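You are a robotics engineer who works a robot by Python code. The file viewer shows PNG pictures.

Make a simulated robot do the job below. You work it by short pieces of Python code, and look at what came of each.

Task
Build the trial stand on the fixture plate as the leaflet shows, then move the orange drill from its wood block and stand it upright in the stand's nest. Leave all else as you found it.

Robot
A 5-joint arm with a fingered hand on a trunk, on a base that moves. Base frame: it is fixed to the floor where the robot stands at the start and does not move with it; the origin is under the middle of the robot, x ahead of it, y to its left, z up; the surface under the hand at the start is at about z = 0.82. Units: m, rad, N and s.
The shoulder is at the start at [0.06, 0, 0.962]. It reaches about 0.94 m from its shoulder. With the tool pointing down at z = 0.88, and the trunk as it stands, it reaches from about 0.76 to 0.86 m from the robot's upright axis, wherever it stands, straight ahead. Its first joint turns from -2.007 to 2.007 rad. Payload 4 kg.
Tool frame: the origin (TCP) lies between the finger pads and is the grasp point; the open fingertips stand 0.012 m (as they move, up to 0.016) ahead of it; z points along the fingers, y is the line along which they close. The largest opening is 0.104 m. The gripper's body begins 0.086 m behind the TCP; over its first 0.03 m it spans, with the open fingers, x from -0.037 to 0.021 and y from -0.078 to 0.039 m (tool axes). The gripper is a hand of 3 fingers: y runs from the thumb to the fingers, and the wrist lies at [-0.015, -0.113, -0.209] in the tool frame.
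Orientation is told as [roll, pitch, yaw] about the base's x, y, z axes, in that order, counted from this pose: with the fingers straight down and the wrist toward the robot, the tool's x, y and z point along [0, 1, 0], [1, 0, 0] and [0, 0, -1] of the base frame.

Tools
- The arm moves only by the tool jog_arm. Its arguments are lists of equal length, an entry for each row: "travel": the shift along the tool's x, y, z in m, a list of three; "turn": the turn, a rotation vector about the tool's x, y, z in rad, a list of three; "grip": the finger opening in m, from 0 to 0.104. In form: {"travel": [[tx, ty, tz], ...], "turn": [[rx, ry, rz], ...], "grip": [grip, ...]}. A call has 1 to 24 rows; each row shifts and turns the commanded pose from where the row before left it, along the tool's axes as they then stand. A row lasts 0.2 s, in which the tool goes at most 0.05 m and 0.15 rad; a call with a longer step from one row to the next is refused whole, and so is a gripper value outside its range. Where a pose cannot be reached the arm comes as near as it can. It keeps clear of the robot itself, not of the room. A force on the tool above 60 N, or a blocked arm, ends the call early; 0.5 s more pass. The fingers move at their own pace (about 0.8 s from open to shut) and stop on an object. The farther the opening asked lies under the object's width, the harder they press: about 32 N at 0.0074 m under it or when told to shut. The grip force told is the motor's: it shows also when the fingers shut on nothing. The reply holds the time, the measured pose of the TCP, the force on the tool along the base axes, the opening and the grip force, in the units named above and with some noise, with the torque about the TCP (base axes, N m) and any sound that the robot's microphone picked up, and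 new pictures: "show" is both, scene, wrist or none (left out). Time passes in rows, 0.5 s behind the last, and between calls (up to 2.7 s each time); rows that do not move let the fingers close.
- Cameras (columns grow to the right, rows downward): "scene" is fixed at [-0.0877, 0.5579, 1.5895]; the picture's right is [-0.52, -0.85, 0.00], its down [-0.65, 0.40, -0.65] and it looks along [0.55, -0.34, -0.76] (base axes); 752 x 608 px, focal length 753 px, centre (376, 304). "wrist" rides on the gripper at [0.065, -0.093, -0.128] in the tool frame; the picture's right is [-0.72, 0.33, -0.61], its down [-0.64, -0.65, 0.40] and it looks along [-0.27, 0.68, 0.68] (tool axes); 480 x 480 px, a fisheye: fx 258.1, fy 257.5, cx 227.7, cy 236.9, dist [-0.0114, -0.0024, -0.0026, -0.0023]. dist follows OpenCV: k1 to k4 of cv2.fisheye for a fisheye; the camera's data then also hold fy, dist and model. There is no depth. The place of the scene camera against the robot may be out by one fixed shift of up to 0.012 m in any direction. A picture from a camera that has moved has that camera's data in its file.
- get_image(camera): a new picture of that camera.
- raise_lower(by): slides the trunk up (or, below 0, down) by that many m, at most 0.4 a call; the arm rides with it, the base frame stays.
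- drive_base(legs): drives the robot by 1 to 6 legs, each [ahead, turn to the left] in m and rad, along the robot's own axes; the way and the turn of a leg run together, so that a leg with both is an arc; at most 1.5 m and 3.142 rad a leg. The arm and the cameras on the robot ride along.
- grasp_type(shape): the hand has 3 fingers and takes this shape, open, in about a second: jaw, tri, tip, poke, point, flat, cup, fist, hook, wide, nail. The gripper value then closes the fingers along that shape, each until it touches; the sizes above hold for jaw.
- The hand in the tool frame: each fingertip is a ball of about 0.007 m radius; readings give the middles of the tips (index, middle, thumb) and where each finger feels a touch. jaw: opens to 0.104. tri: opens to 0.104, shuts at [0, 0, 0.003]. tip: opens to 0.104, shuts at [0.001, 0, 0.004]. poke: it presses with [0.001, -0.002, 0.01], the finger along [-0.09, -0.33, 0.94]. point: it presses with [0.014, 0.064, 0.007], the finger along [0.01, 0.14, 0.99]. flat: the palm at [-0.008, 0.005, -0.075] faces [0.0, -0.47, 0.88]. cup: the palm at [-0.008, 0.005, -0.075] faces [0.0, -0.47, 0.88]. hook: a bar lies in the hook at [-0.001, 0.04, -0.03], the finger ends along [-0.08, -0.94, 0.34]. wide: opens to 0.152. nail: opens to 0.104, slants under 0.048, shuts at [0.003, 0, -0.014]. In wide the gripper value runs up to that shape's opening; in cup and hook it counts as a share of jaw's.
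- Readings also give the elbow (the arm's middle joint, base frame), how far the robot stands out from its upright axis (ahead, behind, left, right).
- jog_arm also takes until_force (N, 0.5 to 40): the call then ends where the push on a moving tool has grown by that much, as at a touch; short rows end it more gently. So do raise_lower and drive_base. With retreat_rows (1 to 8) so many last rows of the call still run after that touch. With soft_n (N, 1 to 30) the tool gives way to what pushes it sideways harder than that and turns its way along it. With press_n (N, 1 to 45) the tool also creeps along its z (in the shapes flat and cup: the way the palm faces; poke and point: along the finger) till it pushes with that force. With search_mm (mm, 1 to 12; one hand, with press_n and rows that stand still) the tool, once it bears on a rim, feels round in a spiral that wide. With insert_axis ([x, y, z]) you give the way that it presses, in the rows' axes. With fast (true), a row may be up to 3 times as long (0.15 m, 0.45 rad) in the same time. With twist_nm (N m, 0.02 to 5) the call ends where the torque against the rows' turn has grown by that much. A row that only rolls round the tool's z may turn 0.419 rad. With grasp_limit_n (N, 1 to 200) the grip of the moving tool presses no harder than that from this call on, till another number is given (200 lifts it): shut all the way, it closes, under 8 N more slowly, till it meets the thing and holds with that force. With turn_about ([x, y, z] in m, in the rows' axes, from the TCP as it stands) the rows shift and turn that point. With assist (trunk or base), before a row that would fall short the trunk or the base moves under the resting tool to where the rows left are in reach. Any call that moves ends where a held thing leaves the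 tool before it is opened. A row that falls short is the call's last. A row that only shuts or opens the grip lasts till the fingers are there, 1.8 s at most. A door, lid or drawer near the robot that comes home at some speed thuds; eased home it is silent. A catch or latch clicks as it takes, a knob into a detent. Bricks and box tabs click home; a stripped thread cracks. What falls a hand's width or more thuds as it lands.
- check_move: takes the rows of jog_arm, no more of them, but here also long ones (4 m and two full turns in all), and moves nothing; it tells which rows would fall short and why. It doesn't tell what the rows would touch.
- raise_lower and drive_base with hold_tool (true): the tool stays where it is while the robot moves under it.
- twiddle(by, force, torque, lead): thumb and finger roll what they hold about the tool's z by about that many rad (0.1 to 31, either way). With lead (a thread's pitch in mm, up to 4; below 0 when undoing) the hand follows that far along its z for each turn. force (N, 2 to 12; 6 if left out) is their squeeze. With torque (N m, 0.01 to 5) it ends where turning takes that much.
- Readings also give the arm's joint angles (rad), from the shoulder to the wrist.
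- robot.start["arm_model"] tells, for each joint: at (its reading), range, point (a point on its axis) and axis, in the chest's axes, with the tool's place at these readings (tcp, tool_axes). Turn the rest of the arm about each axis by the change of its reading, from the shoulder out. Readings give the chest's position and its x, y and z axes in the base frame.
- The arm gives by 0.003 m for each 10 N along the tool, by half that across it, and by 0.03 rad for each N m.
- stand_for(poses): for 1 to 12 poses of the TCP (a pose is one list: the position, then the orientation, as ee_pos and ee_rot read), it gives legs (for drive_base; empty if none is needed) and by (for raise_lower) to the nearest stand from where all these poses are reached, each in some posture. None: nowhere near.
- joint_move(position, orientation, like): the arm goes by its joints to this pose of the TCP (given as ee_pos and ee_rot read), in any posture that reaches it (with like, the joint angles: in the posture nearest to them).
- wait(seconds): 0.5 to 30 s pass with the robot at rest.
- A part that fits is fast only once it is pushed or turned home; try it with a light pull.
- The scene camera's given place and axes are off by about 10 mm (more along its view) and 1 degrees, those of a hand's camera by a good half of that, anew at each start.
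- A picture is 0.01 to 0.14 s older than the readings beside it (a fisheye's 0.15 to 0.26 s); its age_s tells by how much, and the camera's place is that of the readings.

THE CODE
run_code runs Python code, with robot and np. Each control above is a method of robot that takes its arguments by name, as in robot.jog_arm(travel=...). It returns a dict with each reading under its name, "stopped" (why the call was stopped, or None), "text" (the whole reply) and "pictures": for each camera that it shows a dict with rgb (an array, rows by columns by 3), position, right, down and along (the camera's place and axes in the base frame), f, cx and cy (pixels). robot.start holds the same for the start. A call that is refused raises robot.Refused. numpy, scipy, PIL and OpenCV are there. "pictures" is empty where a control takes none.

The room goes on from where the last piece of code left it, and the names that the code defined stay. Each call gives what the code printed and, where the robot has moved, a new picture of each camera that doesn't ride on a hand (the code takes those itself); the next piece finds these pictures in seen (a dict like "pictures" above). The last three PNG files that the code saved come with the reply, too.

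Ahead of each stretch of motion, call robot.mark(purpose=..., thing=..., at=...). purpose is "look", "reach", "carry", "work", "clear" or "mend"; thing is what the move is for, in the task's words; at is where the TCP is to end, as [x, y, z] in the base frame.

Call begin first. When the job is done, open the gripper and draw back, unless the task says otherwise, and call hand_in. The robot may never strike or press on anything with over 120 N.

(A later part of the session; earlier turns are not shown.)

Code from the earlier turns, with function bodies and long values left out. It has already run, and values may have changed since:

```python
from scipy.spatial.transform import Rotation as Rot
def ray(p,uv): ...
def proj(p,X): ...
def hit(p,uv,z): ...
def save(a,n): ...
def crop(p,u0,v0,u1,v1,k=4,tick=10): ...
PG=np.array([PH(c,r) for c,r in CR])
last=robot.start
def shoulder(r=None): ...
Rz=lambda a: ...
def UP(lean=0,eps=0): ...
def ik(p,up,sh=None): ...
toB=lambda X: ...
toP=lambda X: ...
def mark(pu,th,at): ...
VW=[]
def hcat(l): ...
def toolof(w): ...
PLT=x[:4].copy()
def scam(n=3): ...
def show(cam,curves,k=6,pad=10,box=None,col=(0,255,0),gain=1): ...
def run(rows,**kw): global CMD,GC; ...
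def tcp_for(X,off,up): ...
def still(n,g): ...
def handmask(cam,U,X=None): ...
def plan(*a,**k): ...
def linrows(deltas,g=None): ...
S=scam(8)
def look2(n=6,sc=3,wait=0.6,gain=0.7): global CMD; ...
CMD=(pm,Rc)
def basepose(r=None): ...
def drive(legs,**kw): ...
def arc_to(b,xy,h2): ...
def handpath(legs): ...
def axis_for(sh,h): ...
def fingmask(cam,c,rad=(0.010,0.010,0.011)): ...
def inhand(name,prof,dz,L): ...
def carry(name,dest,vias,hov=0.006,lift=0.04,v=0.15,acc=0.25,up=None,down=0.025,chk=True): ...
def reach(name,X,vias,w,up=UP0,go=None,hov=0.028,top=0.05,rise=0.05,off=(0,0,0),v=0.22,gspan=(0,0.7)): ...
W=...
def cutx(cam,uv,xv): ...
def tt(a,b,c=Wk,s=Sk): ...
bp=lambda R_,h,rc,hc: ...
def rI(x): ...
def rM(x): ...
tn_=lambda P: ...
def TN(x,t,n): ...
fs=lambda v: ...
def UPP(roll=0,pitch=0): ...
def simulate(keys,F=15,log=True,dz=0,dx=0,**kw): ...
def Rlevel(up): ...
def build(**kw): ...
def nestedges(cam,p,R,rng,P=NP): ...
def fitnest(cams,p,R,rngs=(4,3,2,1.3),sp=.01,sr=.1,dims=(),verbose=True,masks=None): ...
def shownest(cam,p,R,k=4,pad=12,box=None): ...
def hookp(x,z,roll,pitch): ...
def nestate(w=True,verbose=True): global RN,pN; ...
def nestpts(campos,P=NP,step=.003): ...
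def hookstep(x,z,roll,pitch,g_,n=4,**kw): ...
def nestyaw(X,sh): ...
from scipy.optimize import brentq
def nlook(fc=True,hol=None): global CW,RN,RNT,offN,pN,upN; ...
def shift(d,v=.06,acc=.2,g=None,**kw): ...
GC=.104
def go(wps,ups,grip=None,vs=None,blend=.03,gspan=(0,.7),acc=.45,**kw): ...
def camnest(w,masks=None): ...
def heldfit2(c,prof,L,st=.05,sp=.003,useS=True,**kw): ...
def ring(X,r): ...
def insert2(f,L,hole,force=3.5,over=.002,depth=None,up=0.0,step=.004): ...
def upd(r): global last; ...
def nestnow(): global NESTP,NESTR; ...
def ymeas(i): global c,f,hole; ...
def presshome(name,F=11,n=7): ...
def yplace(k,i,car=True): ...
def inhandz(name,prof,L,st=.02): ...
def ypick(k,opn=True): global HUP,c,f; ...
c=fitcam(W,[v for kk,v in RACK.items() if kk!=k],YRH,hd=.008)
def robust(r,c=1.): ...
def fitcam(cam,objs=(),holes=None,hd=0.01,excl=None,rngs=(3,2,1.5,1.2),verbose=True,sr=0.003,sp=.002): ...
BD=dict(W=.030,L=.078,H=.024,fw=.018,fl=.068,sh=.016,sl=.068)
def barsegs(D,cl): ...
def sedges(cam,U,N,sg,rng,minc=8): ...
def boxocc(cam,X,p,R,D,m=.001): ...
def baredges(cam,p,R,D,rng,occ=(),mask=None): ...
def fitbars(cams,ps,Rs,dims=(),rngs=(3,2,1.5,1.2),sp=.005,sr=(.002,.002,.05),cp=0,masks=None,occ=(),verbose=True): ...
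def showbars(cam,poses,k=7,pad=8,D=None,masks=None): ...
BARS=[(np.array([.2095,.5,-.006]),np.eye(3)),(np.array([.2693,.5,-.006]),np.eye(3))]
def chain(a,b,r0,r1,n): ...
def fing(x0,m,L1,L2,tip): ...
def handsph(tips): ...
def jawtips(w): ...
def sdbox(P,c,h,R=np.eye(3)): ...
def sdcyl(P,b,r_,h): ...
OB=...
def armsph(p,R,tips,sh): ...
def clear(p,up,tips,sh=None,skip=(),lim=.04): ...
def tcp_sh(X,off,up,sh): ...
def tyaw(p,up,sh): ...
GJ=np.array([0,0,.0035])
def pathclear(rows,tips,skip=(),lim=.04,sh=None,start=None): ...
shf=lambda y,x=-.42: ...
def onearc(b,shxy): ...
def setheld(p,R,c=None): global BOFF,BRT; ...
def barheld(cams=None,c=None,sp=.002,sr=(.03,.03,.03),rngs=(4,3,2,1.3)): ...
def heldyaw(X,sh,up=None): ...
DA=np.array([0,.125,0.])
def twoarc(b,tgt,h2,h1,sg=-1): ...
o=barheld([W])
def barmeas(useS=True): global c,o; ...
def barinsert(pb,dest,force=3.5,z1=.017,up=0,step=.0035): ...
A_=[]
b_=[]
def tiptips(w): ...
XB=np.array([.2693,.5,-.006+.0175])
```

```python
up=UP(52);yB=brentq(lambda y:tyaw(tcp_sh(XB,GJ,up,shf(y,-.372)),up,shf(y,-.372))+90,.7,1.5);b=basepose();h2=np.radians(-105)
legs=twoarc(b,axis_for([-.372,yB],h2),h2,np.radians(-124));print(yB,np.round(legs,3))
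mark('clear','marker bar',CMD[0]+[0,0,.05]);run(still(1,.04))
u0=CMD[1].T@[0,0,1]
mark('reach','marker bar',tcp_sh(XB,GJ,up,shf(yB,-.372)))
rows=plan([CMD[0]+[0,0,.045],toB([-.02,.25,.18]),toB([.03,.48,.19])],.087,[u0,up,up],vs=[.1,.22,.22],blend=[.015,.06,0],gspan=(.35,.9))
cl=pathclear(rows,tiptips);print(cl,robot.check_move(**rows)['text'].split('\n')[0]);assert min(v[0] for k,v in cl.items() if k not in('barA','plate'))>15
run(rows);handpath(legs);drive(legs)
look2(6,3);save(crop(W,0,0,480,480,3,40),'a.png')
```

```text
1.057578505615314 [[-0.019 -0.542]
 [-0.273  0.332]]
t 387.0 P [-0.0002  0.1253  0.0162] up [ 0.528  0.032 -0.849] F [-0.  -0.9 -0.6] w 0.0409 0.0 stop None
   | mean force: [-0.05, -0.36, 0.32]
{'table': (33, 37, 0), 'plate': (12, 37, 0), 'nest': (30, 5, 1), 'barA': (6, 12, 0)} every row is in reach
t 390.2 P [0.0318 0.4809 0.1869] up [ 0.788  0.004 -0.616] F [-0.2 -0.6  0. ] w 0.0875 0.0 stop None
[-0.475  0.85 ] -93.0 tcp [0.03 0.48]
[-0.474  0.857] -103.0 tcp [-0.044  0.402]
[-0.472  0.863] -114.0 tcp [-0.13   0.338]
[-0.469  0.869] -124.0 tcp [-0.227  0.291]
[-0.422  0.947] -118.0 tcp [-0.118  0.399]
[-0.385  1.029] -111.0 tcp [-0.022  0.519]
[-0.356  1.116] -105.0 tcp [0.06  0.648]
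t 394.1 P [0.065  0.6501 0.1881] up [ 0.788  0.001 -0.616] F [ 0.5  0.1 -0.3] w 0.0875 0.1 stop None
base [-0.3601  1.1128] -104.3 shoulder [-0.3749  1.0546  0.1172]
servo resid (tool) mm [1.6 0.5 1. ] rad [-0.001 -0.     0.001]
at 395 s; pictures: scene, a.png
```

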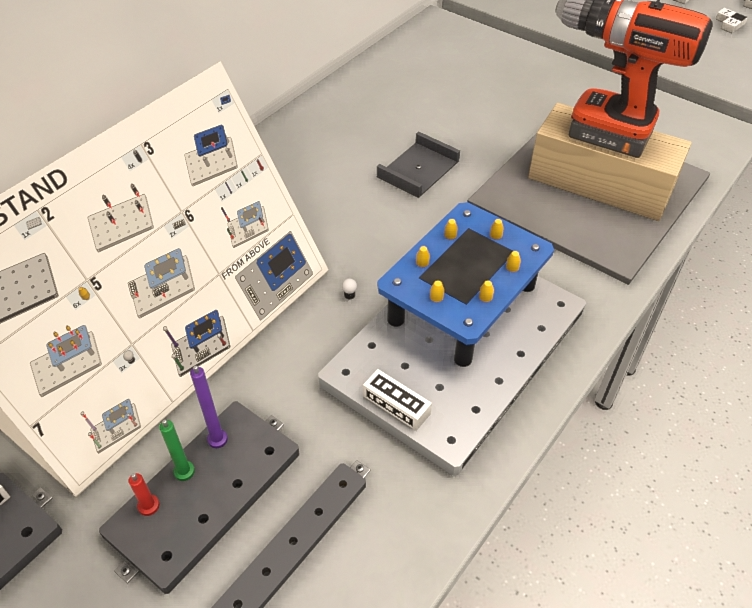

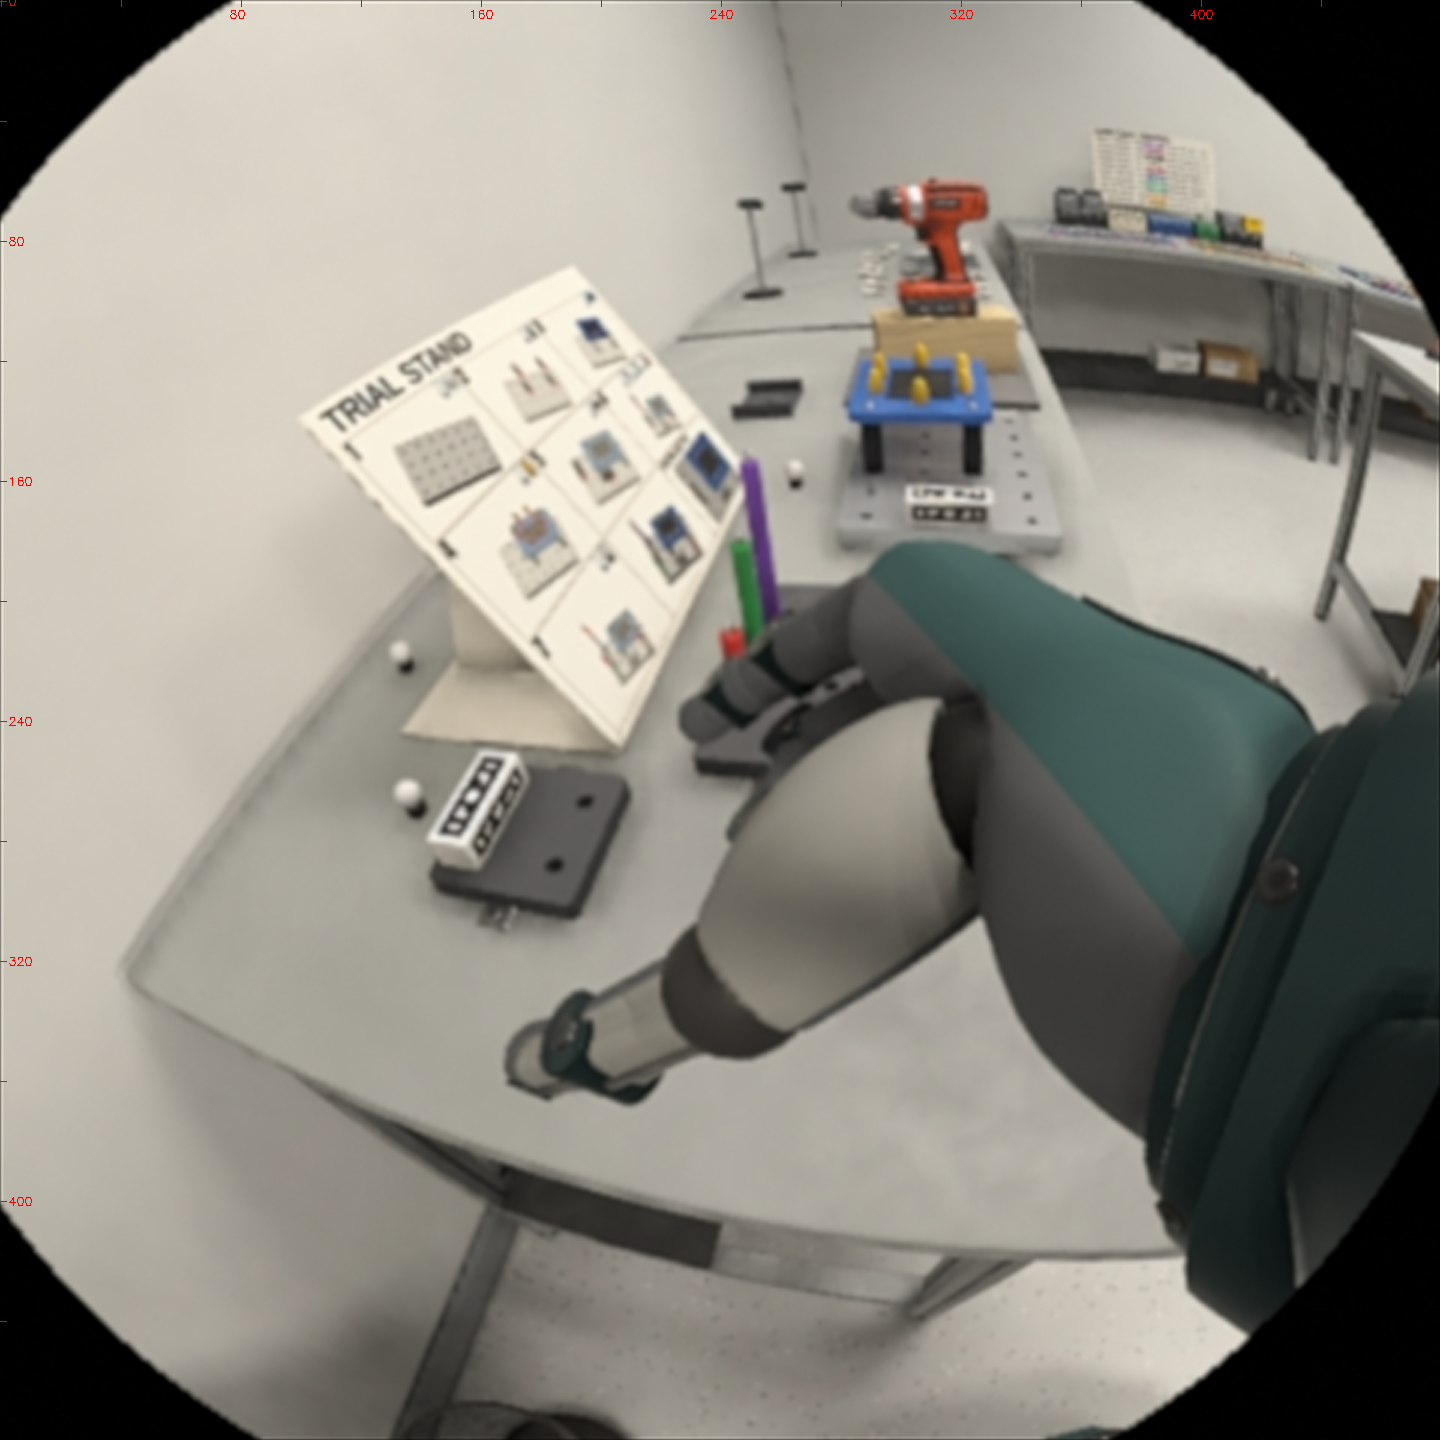

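```python
WB0=W;print(hit(W,[[133.5,217.5],[136,264]],-.002))
sh=shoulder();bB=brentq(lambda b_:tyaw(tcp_sh(XB,GJ,UP(b_),sh),UP(b_),sh)+90,40,65);upB=UP(bB);g=tcp_for(XB,GJ,upB);print(bB)
rows=plan([g+Rz(PLT[3])@[-.005,.03,.075],g+[0,0,.03]],.087,upB,vs=[.2,.07],blend=[.03,0])
cl=pathclear(rows,tiptips);print(cl,robot.check_move(**rows)['text'].split('\n')[0]);assert min(v[0] for k,v in cl.items() if k!='barB')>12
run(rows);look2(8,3);WB1=W
out,_,_=fitbars([W],[BARS[1][0]],[np.eye(3)],sp=np.array([.004,.004,.002]),sr=(.003,.003,.02),rngs=(5,3,2,1.3));print(last['fingertips'])
save(showbars(W,out,k=7,pad=30),'a.png');save(crop(W,0,0,480,480,3,40),'b.png')
```

```text
[[ 0.4413  0.3394 -0.002 ]
 [ 0.3354  0.4895 -0.002 ]]
52.735404560243964
{'leaflet': (19, 9, 10), 'barB': (20, 12, 10)} every row is in reach
t 397.3 P [0.2655 0.5026 0.0424] up [ 0.794 -0.    -0.608] F [-0.4  0.3  0. ] w 0.0875 0.1 stop None
servo resid (tool) mm [-0.7 -2.2 -0.3] rad [ 0.    -0.003 -0.   ]
bar [ 0.2664  0.5017 -0.0071] deg [-0.04 -0.02 -0.09] sd mm [0.27 0.3  0.48] [0.17 0.17 0.29] n [33]
med px 0.15 {} [0.1]
[[-0.0006, 0.0509, 0.0043], [-0.0077, -0.004, -0.0478], [-0.0006, -0.0518, 0.0031]]
at 398 s; pictures: scene, a.png, b.png
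```

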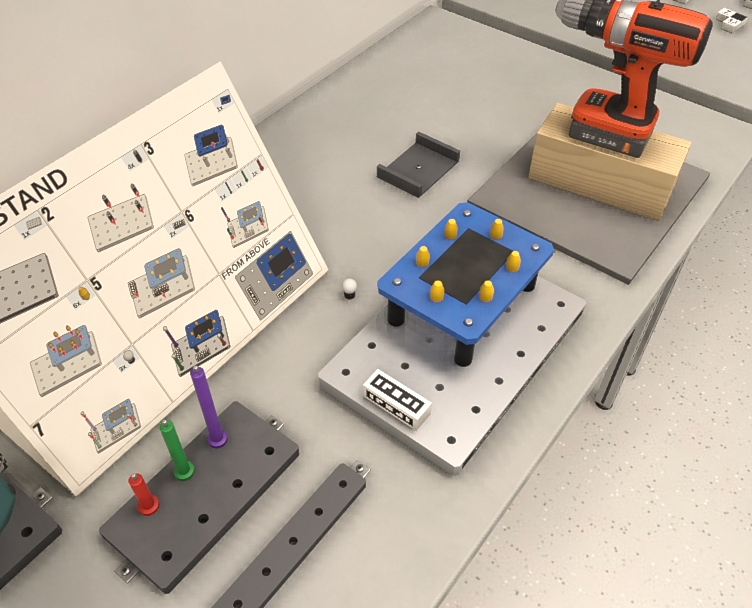

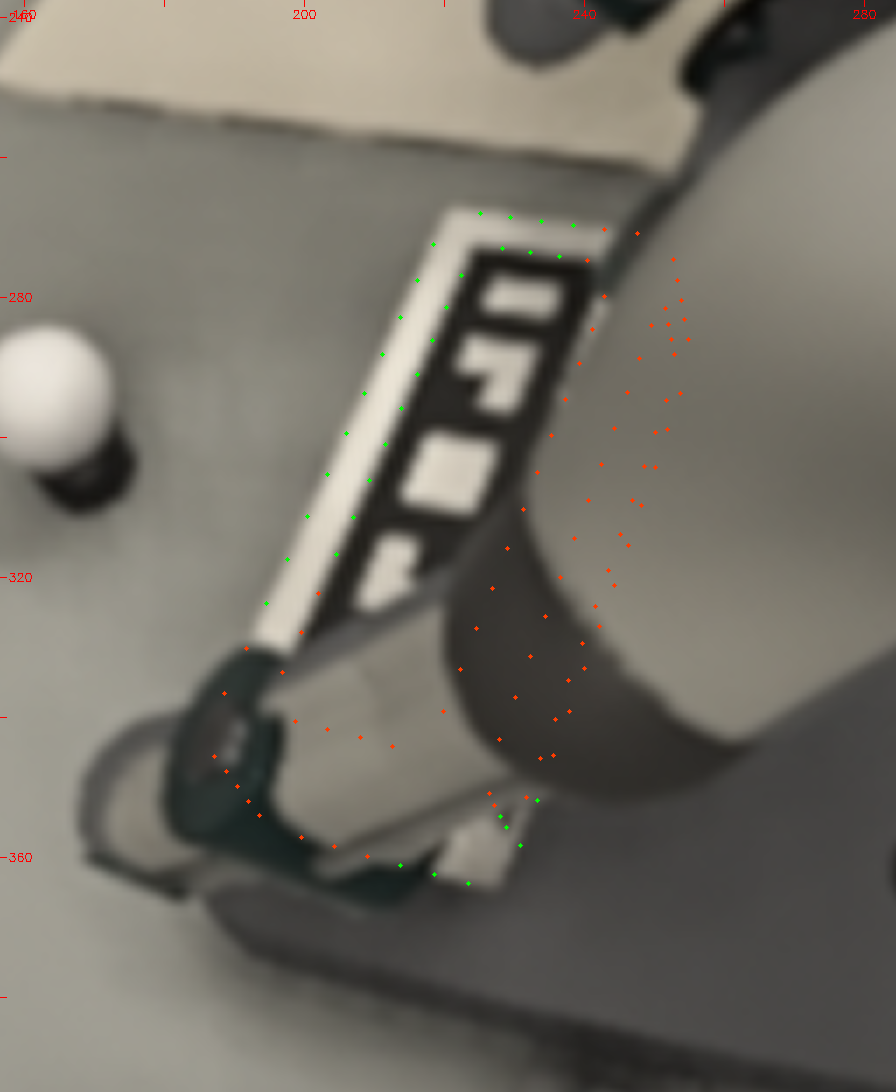

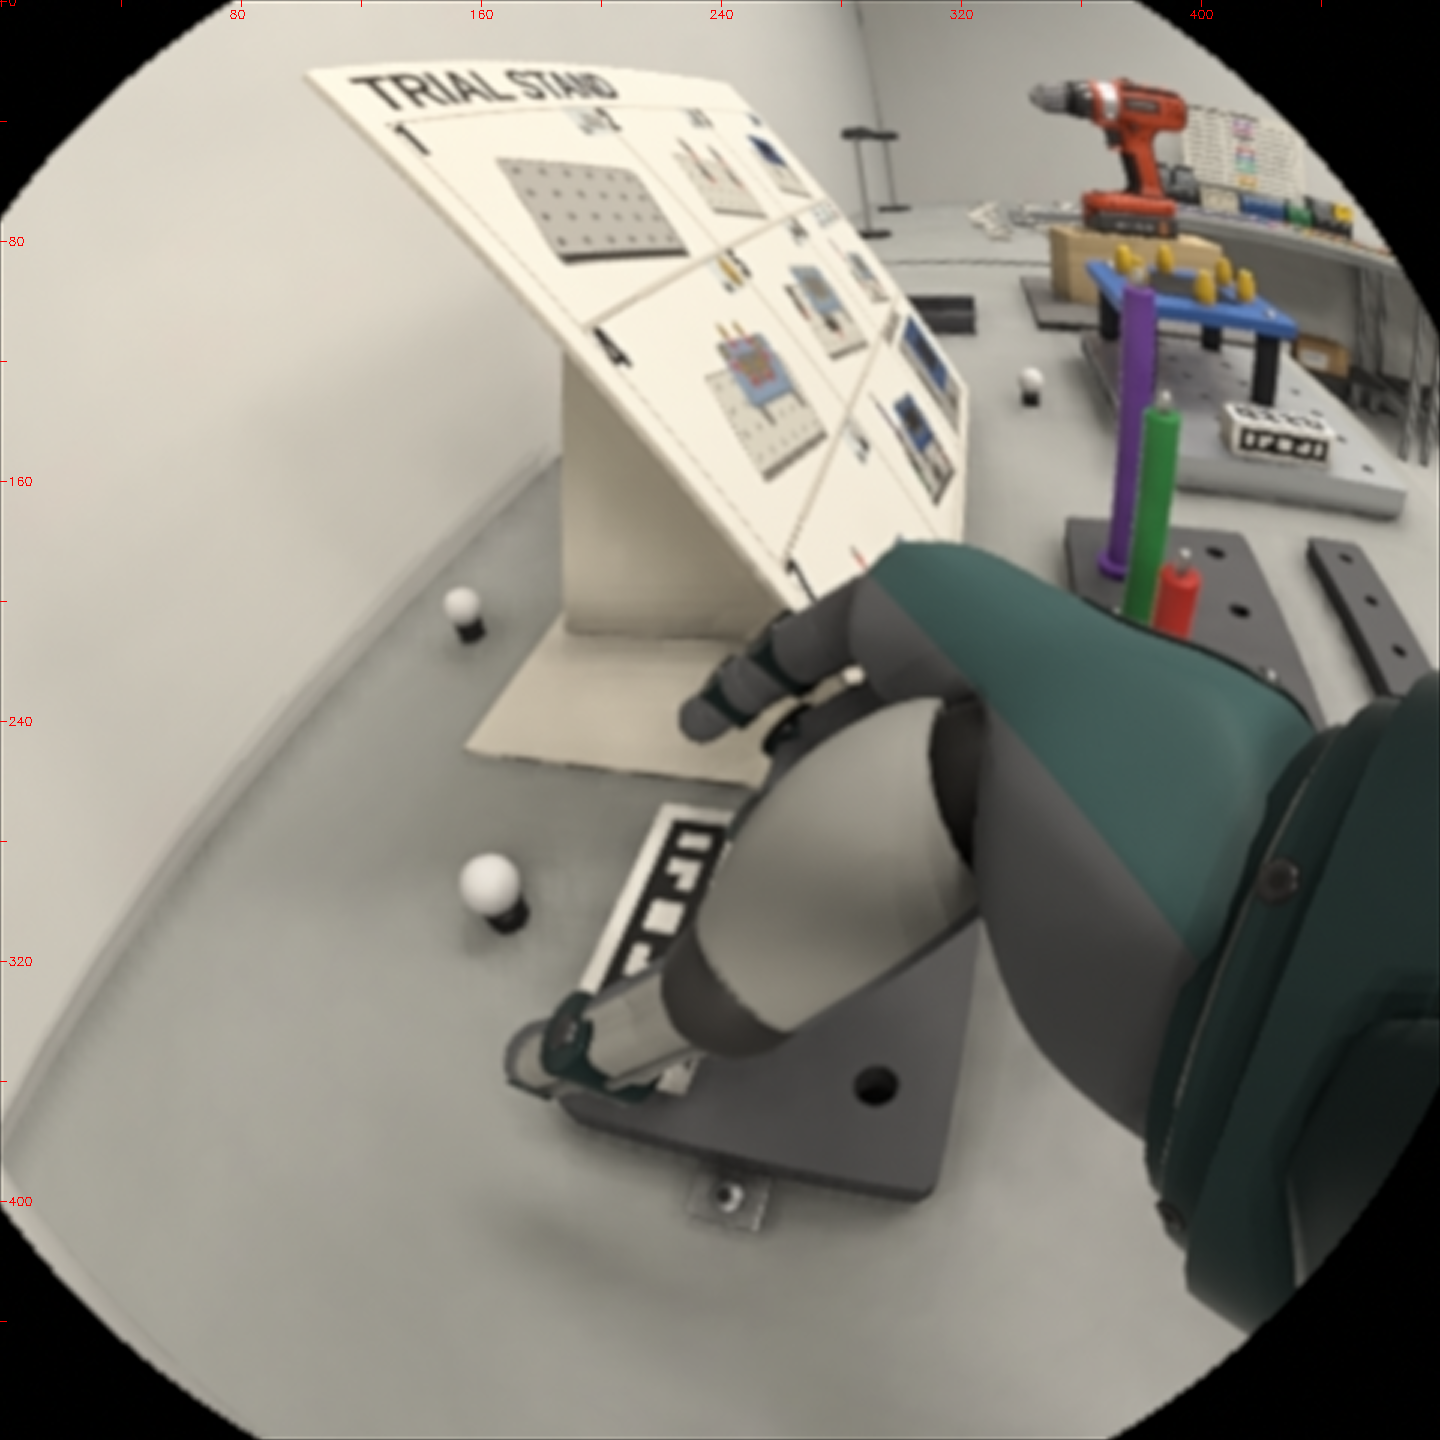

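```python
XBr=np.array([.2664,.5018,-.0068+.0172]);g=tcp_for(XBr,GJ,upB)
rows=plan([g*[1,1,0]+[0,0,CMD[0][2]-.008],g],GC,upB,v=.06,blend=.005);print(pathclear(rows,tiptips))
r=run(rows,until_force=5);assert not r['stopped']
run(still(1,0.0),grasp_limit_n=14)
look2(8,3,wait=.6);WB2=W;print(last['grip_force'],last['fingertips'],last['touch'])
out,_,_=fitbars([W],[out[0][0]],[np.eye(3)],sp=np.array([.002,.002,.001]),sr=(.01,.01,.02))
save(showbars(W,out,k=7,pad=30),'a.png')
```

```text
{'leaflet': (21, 8, 1), 'mrack': (9, 12, 2), 'barB': (4, 12, 1), 'table': (24, 12, 2), 'leafbase': (35, 12, 2)}
t 399.5 P [0.265  0.5005 0.014 ] up [ 0.794  0.    -0.608] F [ 0.8 -1.6 -0.2] w 0.0875 0.0 stop None
t 400.6 P [0.265  0.5005 0.0143] up [ 0.794  0.    -0.608] F [ 0.2 -0.9 -0.4] w 0.0733 14.1 stop None
   | mean force: [-0.1, 0.04, 0.1]
   | touch: [[-0.0004, 0.0381, 0.004], -, [-0.0004, -0.0382, 0.0023]]
servo resid (tool) mm [ 1.7  0.2 -0.2] rad [-0.    -0.004 -0.   ]
14.0 [[0.0002, 0.0422, 0.0036], [-0.0082, -0.0032, -0.0557], [0.0011, -0.0428, 0.0027]] [[-0.0002, 0.0378, 0.0048], None, [0.0015, -0.0376, 0.0032]]
bar [ 0.268   0.4983 -0.0087] deg [ 0.1   1.07 -0.06] sd mm [0.46 0.48 0.61] [0.53 0.48 0.35] n [41]
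med px 0.11 {} [0.2]
at 401 s; pictures: scene, a.png
```

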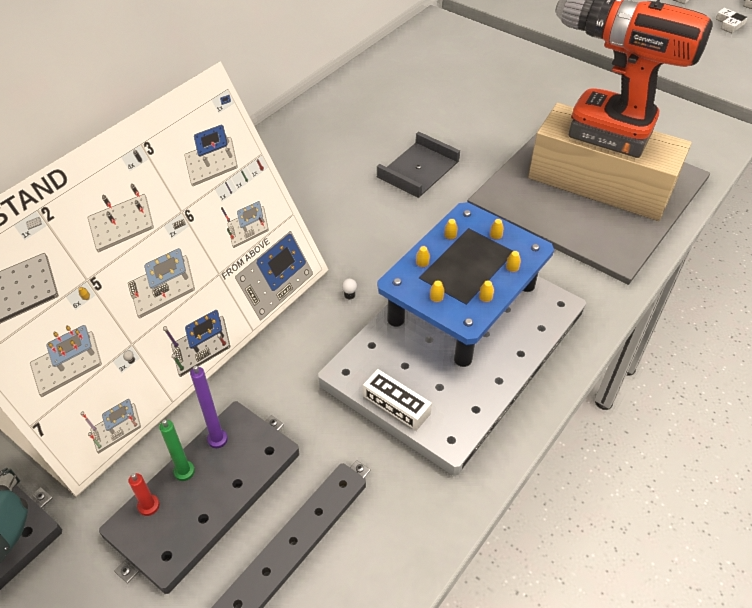

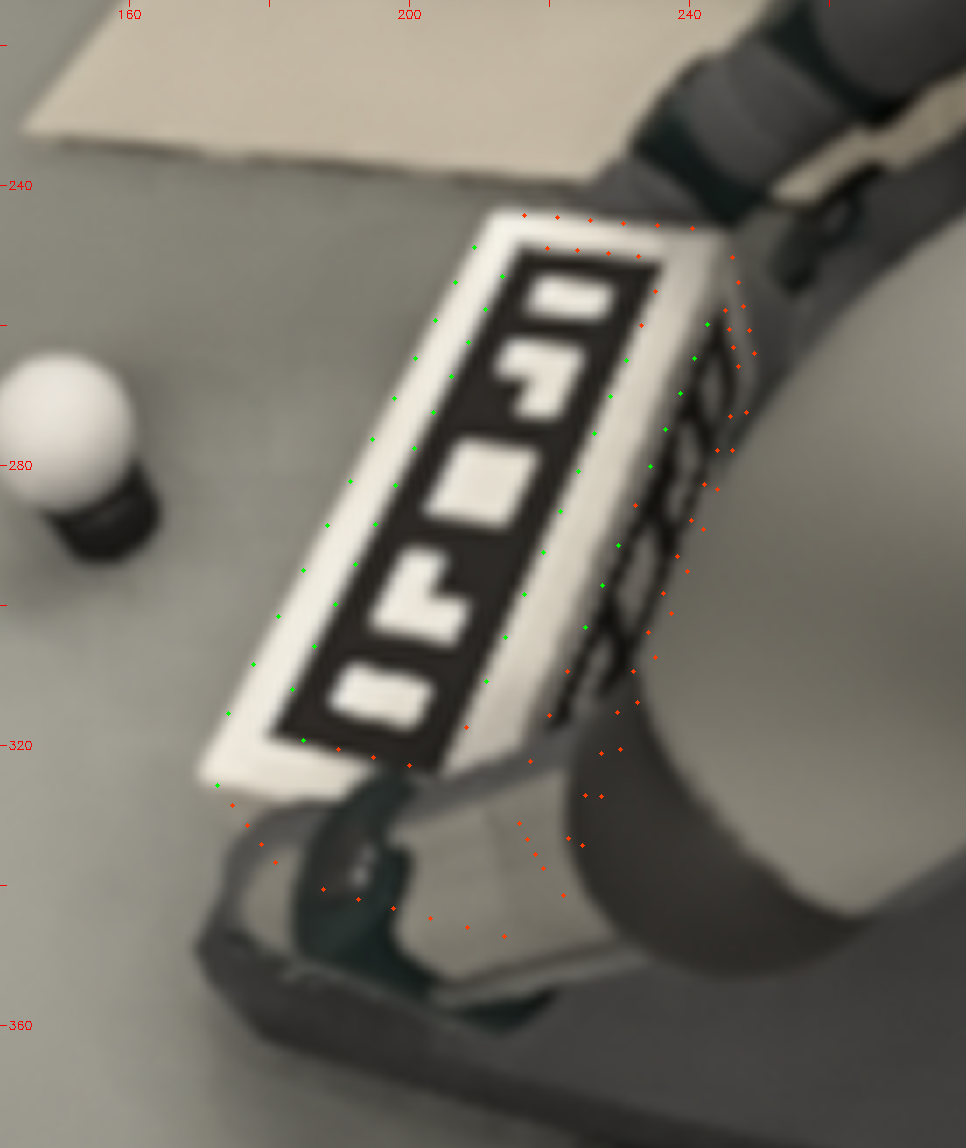

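```python
def maskB(U,X):
    T=proj(W,np.array(W['raw']['r']['fingertips'][2])@W['TR'].T+W['TP']);d=np.array([240,335])-T;t=np.clip((U-T)@d/(d@d),0,1)
    top=((X-W['TP'])@W['TR']-BOFF)@BRT[:,2]>.021
    return np.where(top,np.linalg.norm(U-T-t[:,None]*d,axis=1)>17,handmask(W,U))
def barheld(cams=None,c=None,sp=.002,sr=(.03,.03,.03),rngs=(4,3,2,1.3)):
    c=c or W;ms=[maskB]+([fingmask(S,c)] if cams and len(cams)>1 else [])
    o,_,_=fitbars(cams or [c],[c['TP']+c['TR']@BOFF],[c['TR']@BRT],sp=sp,sr=sr,rngs=rngs,masks=ms)
    b0,R0_=BOFF,BRT;setheld(*o[0],c);print('in-hand shift mm',((BOFF-b0)*1e3).round(1),'deg',np.degrees(Rot.from_matrix(R0_.T@BRT).as_rotvec()).round(2),last['grip_force'],'BOFF',BOFF);return o[0]
setheld(out[0][0],np.eye(3));o=barheld([W]);del OB['barB']
DB=np.array([-.075,0,0.]);mark('carry','marker bar',toB(DB+[0,0,.02]));p=CMD[0];u0=CMD[1].T@[0,0,1]
rows=plan([p+[0,0,.016],p+[0,0,.055],toB([.15,.58,.16]),toB([.0,.655,.185])],0.0,[u0,u0,upB,upB],vs=[.03,.08,.16,.16],blend=[.002,.015,.04,0],acc=.3)
cl=pathclear(rows,last['fingertips']);print(cl,robot.check_move(**{k:v[:24] for k,v in rows.items()})['text'].split('\n')[0]);assert cl['leaflet'][0]>12
run(rows);look2(6,3);o=barheld([W])
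save(showbars(W,[o],k=7,pad=20,masks=maskB),'a.png')
y=brentq(lambda y:heldyaw(DB,shf(y,-.48))[0],.1,1.2);b=basepose();h2=np.radians(-75);legs=twoarc(b,axis_for([-.48,y],h2),h2,np.radians(-114));print(y,np.round(legs,3));handpath(legs)
```

```text
bar [ 0.2683  0.4977 -0.0097] deg [-1.08  1.89 -0.81] sd mm [0.6  0.63 0.74] [0.52 0.62 0.34] n [58]
med px 0.10 {} [0.24]
in-hand shift mm [-0.6  0.6  0.9] deg [-1.06  1.89 -0.79] 14.0 BOFF [-0.0168  0.0028  0.017 ]
{'table': (29, 12, 0), 'leaflet': (22, 5, 0), 'mrack': (14, 12, 0)} every row is in reach
t 405.1 P [-0.0007  0.6553  0.1833] up [ 0.795 -0.002 -0.607] F [-0.7  0.6 -0.2] w 0.0709 14.2 stop None
   | touch: [[0.0002, 0.0372, 0.0043], -, [-0.0001, -0.0379, 0.003]]
servo resid (tool) mm [-0.6  0.3 -0.3] rad [-0.    -0.003  0.004]
bar [0.0024 0.6518 0.1594] deg [-1.21  1.32 -8.47] sd mm [0.51 0.69 0.73] [0.54 0.56 0.3 ] n [58]
med px 0.11 {} [0.22]
in-hand shift mm [-0.1  0.4  0.5] deg [-0.31 -0.53 -0.19] 14.1 BOFF [-0.0169  0.0031  0.0176]
0.3060598391401302 [[ 0.302 -0.169]
 [ 0.474  0.681]]
[-0.36   1.113] -104.0 tcp [-0.001  0.655]
[-0.388  1.016] -108.0 tcp [-0.055  0.539]
[-0.421  0.921] -111.0 tcp [-0.115  0.426]
[-0.459  0.828] -114.0 tcp [-0.182  0.316]
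[-0.506  0.677] -101.0 tcp [-0.122  0.241]
[-0.519  0.52 ] -88.0 tcp [-0.046  0.181]
[-0.496  0.364] -75.0 tcp [0.042 0.14 ]
at 406 s; pictures: scene, a.png
```

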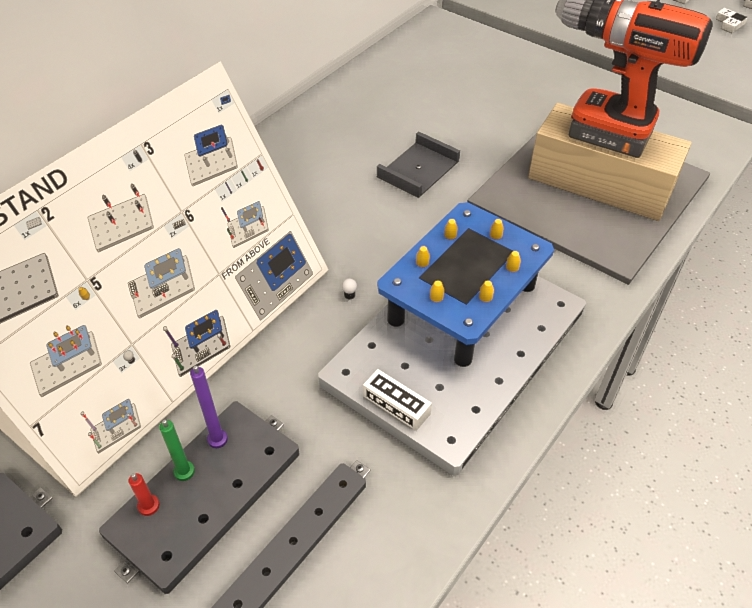

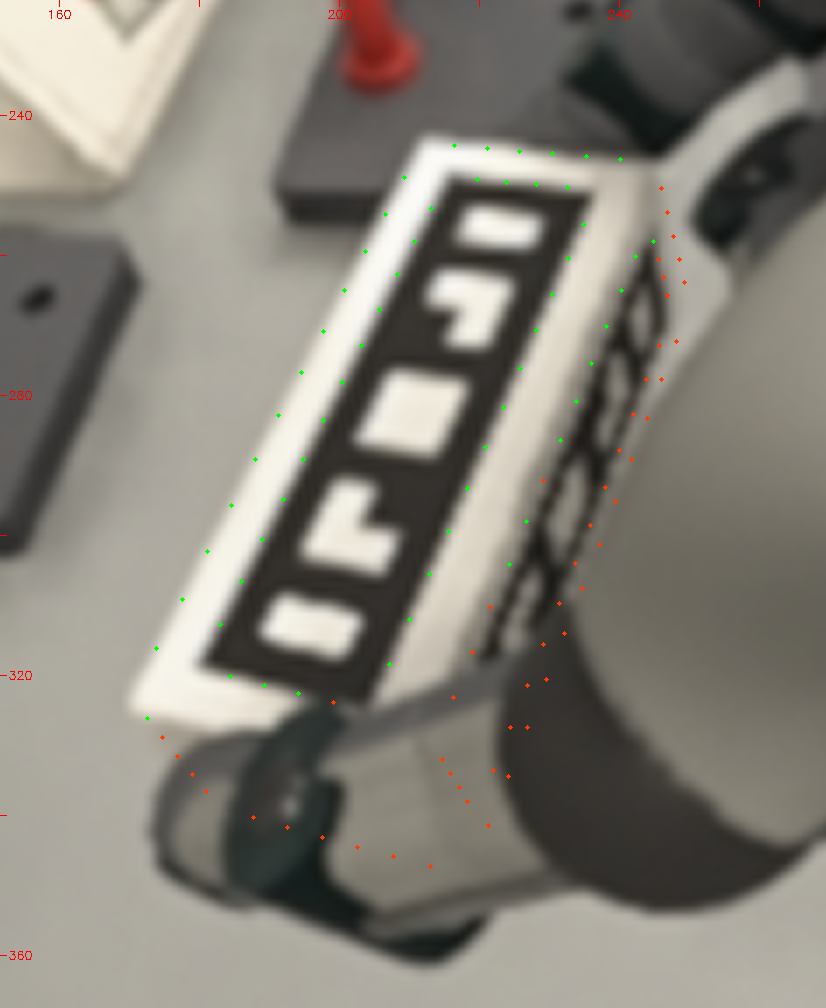

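```python
iA=[i for i,w in enumerate(VW) if 'raw' in w and abs(w['raw']['r']['time_s']-382.1)<.6][0];wA=VW[iA]
RA=Rz(-np.pi/2);cA=fitcam(wA,[],PG,excl=lambda U:~boxocc(wA,hit(wA,U,0.),DA,RA,BD,.004))
Sx=scam(10)
oo,D2,_=fitbars([cA,Sx],[DA],[RA],dims=('W','L','H','fw','fl','sh','sl'),sp=np.array([.0005,.0005,.0001]),sr=(.002,.002,.008),rngs=(2,1.3));print(BD)
save(hcat([showbars(cA,oo,k=6,pad=10,D=D2),showbars(Sx,oo,k=8,pad=8,D=D2)]),'a.png')
```

```text
camfit d [ 0.0009 -0.0014  0.0011] rot [-0.0012  0.0046 -0.0017] n 0 7 med 0.47 sd [0.0001 0.0001 0.0002]
bar [0.     0.1254 0.    ] deg [  0.01  -0.04 -90.18] sd mm [0.12 0.15 0.1 ] [0.11 0.11 0.13] n [37, 96]
med px 0.08 {'W': 0.028, 'L': 0.0755, 'H': 0.0241, 'fw': 0.0166, 'fl': 0.0641, 'sh': 0.0139, 'sl': 0.0643} [-0.08 -0.09]
{'W': np.float64(0.028382880531343937), 'L': np.float64(0.07518002335512426), 'H': np.float64(0.023786514615246196), 'fw': np.float64(0.018147135321164683), 'fl': np.float64(0.06535044900540288), 'sh': np.float64(0.015270584694570925), 'sl': np.float64(0.06512580345317603)}
at 406 s; pictures: a.png
```

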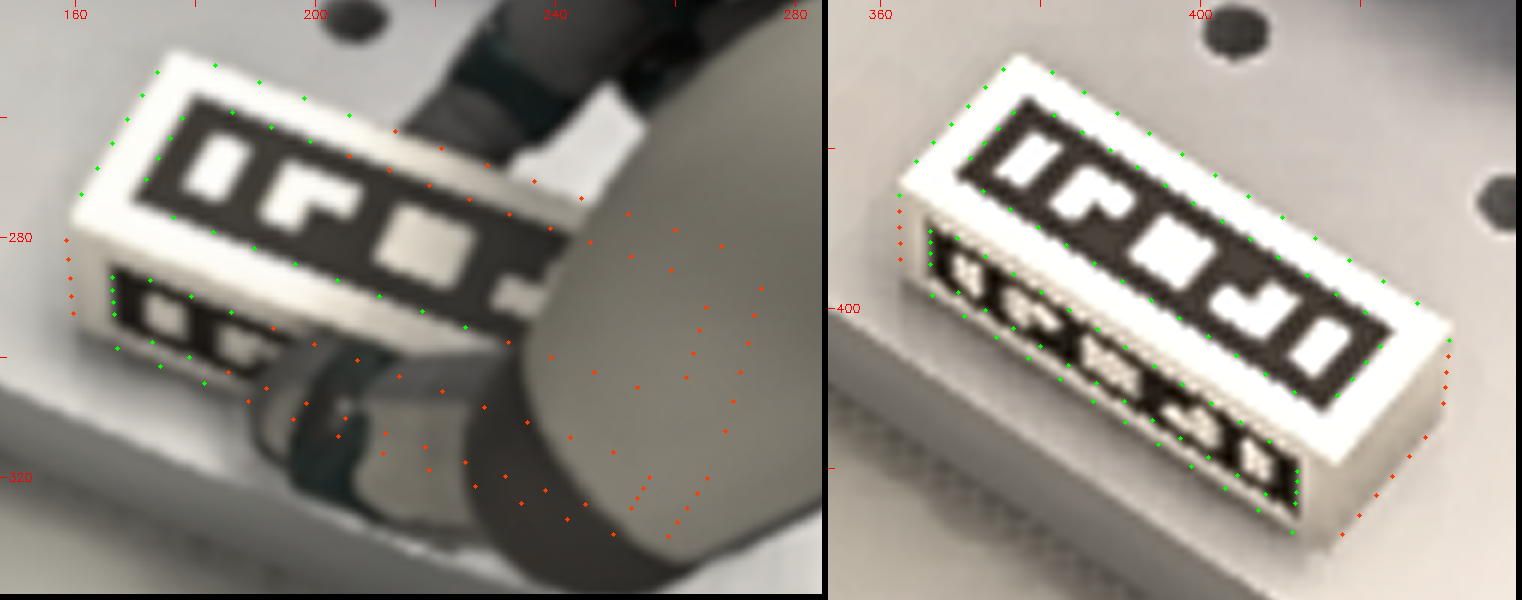

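```python
BD.update(D2);BD['L']=.076;BD['fl']=.0643
Wk=W;W=WB2;setheld(np.array([.267,.5005,-.007]),np.eye(3));barheld([W],rngs=(3,2,1.3));W=Wk;o=barheld([W],rngs=(3,2,1.3))
y=brentq(lambda y:heldyaw(DB,shf(y,-.48))[0],.1,1.2);b=basepose();h2=np.radians(-75);legs=twoarc(b,axis_for([-.48,y],h2),h2,np.radians(-114));print(y,np.round(legs,3))
assert .29<y<.35
drive(legs)
look2(6,3);o=barheld([W,S],rngs=(3,2,1.3));print(heldyaw(DB,shoulder())[0])
```

```text
bar [ 0.2675  0.5    -0.0073] deg [ 0.2   0.14 -0.09] sd mm [0.54 0.56 0.65] [0.46 0.59 0.29] n [56]
med px 0.10 {} [-0.2]
in-hand shift mm [0.1 0.5 0.6] deg [ 0.2   0.14 -0.09] 14.1 BOFF [-0.0154  0.0005  0.015 ]
bar [0.0017 0.6545 0.1621] deg [ 0.39 -0.06 -7.48] sd mm [0.47 0.63 0.66] [0.49 0.57 0.29] n [56]
med px 0.13 {} [-0.22]
in-hand shift mm [0.  0.  0.1] deg [ 0.   -0.17  0.11] 14.1 BOFF [-0.0154  0.0005  0.015 ]
0.3318462652760375 [[ 0.31  -0.169]
 [ 0.44   0.681]]
t 410.1 P [0.0421 0.1609 0.1841] up [ 0.796  0.004 -0.605] F [ 1.3 -0.3 -1.1] w 0.0705 13.9 stop None
   | touch: [[0.0, 0.0386, 0.0043], -, [-0.0004, -0.0377, 0.0033]]
base [-0.4938  0.3881] -75.4 shoulder [-0.4787  0.33    0.1166]
servo resid (tool) mm [0.9 0.8 0.1] rad [-0.001 -0.001 -0.   ]
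bar [0.0483 0.1595 0.16  ] deg [-0.36 -2.59 21.28] sd mm [0.37 0.22 0.29] [0.3  0.53 0.17] n [54, 39]
med px 0.13 {} [-0.15 -0.13]
in-hand shift mm [-0.5  2.6  3.7] deg [-0.39 -2.34 -0.25] 14.0 BOFF [-0.0159  0.0031  0.0188]
0.6501870140353324
at 411 s; pictures: scene
```

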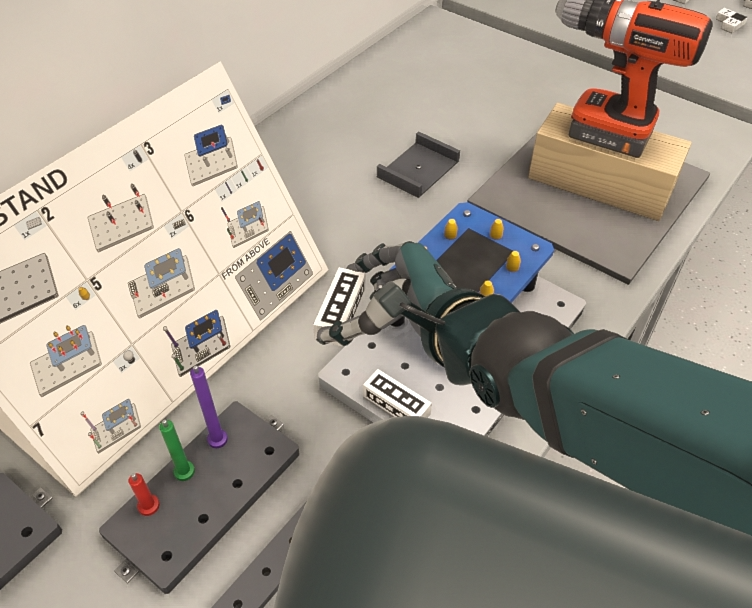

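```python
BOFF=np.array([-.0154,.0005,.015]);o=barheld([W],rngs=(3,2,1.3));print(heldyaw(DB,shoulder())[0])
up=BRT[:,2].copy();g=tcp_for(DB+[0,0,.021],BOFF,up)
rows=plan([g+Rz(PLT[3])@[-.005,0,.115],g+[0,0,.025],g],0.0,up,vs=[.18,.13,.05],blend=[.03,.01,0],acc=.3)
cl=pathclear(rows,last['fingertips']);print(cl,robot.check_move(**rows)['text'].split('\n')[0]);assert min(v[0] for v in cl.values())>12
run(rows);look2(6,4)
def barmeas(useS=False):
    global c,o
    c=fitcam(W,[],PG,excl=lambda U:~boxocc(W,hit(W,U,0.),W['TP']+W['TR']@BOFF,W['TR']@BRT,BD,.004)&~boxocc(W,hit(W,U,0.),DA,RA,BD,.004))
    o=barheld([c,S] if useS else [c],c,sp=.001,sr=(.015,.015,.02),rngs=(3,2,1.3));return o
barmeas()
save(show(c,[ring(h_,.005) for h_ in PG],3,box=(30,120,360,450)),'a.png');save(showbars(S,[o],k=7,pad=30,masks=fingmask(S,c)),'b.png')
```

```text
bar [0.0451 0.1615 0.1631] deg [ 0.16 -1.38 21.49] sd mm [0.7  0.34 0.62] [0.34 0.75 0.3 ] n [54]
med px 0.12 {} [-0.15]
in-hand shift mm [ 0.6 -0.4  0.1] deg [0.52 1.21 0.21] 14.0 BOFF [-0.0148  0.0001  0.0151]
0.4985438772765014
{'nest': (21, 12, 10), 'standoffs': (36, 37, 12), 'plate': (33, 37, 12)} every row is in reach
t 413.8 P [-0.0795 -0.      0.042 ] up [ 0.78   0.01  -0.625] F [ 1.2  0.3 -1.1] w 0.0705 14.0 stop None
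   | touch: [[-0.0004, 0.0379, 0.0037], -, [0.0, -0.0372, 0.0036]]
servo resid (tool) mm [-0.2  1.1 -1.4] rad [-0.002 -0.002 -0.004]
camfit d [0.0019 0.0016 0.0001] rot [0.0004 0.0002 0.0005] n 0 6 med 0.24 sd [0.0001 0.0001 0.0004]
bar [-0.0752  0.0011  0.0213] deg [-0.2   0.46  0.56] sd mm [0.34 0.36 0.42] [0.3  0.45 0.21] n [57]
med px 0.13 {} [-0.2]
in-hand shift mm [-0.1  0.  -0.1] deg [0.   0.34 0.02] 14.2 BOFF [-0.0149  0.0002  0.0149]
at 414 s; pictures: scene, a.png, b.png
```

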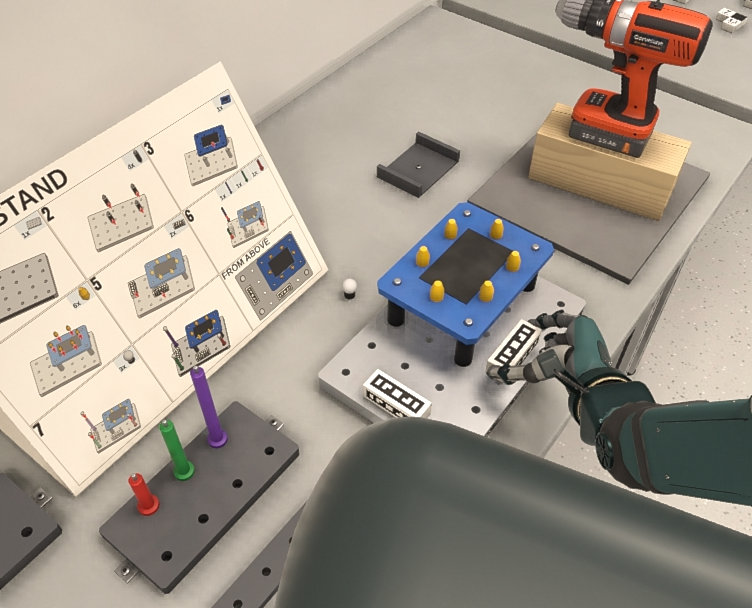

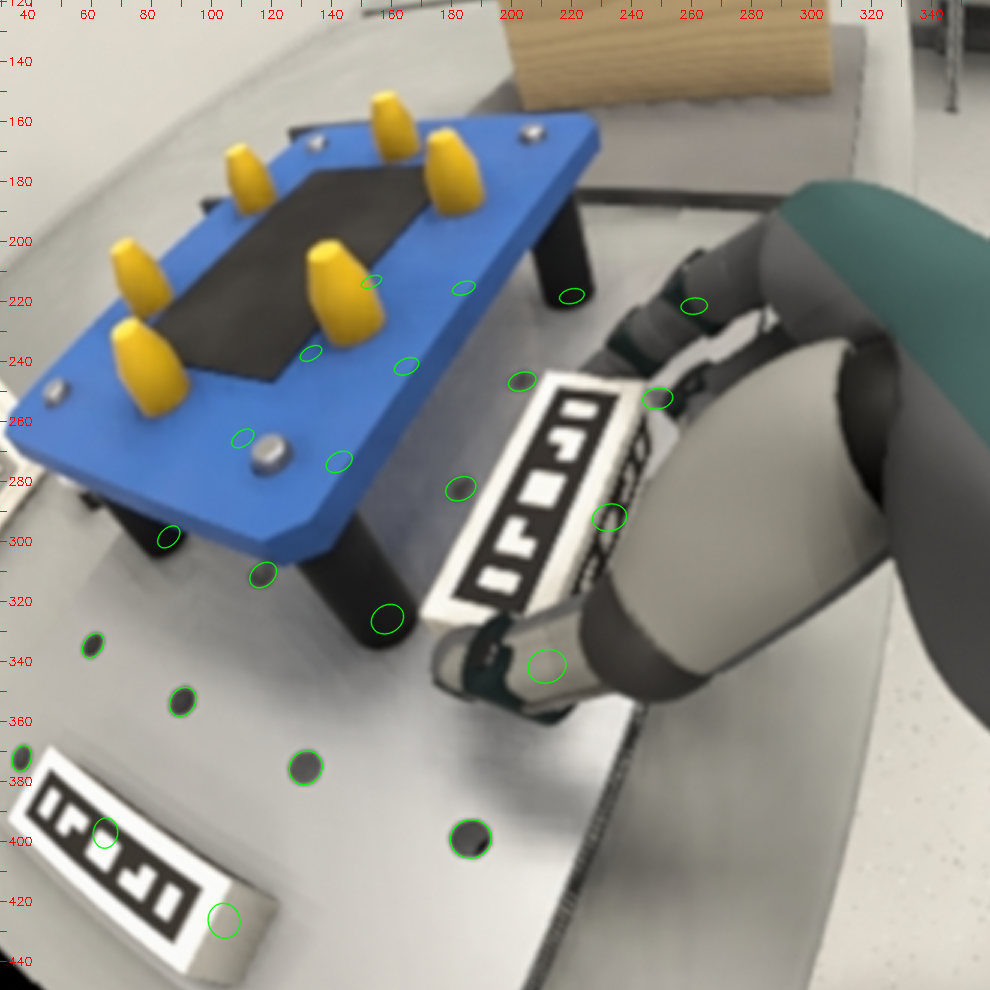

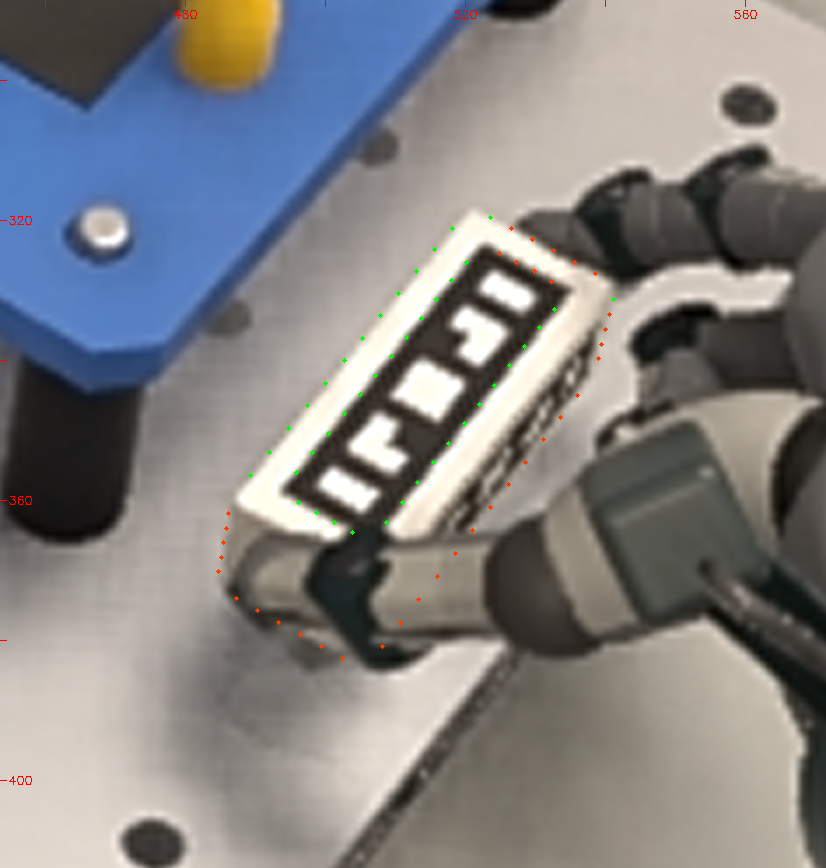

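```python
zz=barinsert(o[0],DB,force=4)
look2(6,4);barmeas();print(last['mean force'])
```

```text
t 416.8 P [-0.0783 -0.0002  0.0186] up [ 0.78   0.011 -0.626] F [-0.8  0.1  1.6] w 0.07 14.2 stop stopped in row 8: the force on the tool changed by as much as was asked; the commanded pose now lies on the row's line, as far along as the tool got
   | touch: [[-0.001, 0.0388, 0.004], -, [0.001, -0.0378, 0.002]]
   | stopped in row 8: the force on the tool changed by as much as was asked; the commanded pose now lies on the row's line, as far along as the tool got
bar base now at -0.002216573598778769
servo resid (tool) mm [-0.1 -0.3  0.1] rad [-0.002 -0.003 -0.004]
camfit d [0.001  0.0005 0.0017] rot [ 0.0029  0.0004 -0.0009] n 0 8 med 0.43 sd [0.0001 0.0001 0.0002]
bar [-0.0748 -0.      0.    ] deg [0.35 0.53 0.25] sd mm [0.35 0.38 0.43] [0.31 0.44 0.2 ] n [61]
med px 0.10 {} [-0.18]
in-hand shift mm [ 0.5 -0.  -0.3] deg [ 0.4   0.02 -0.26] 13.7 BOFF [-0.0144  0.0002  0.0147]
[-0.79, -0.5, 1.3]
at 417 s; pictures: scene
```

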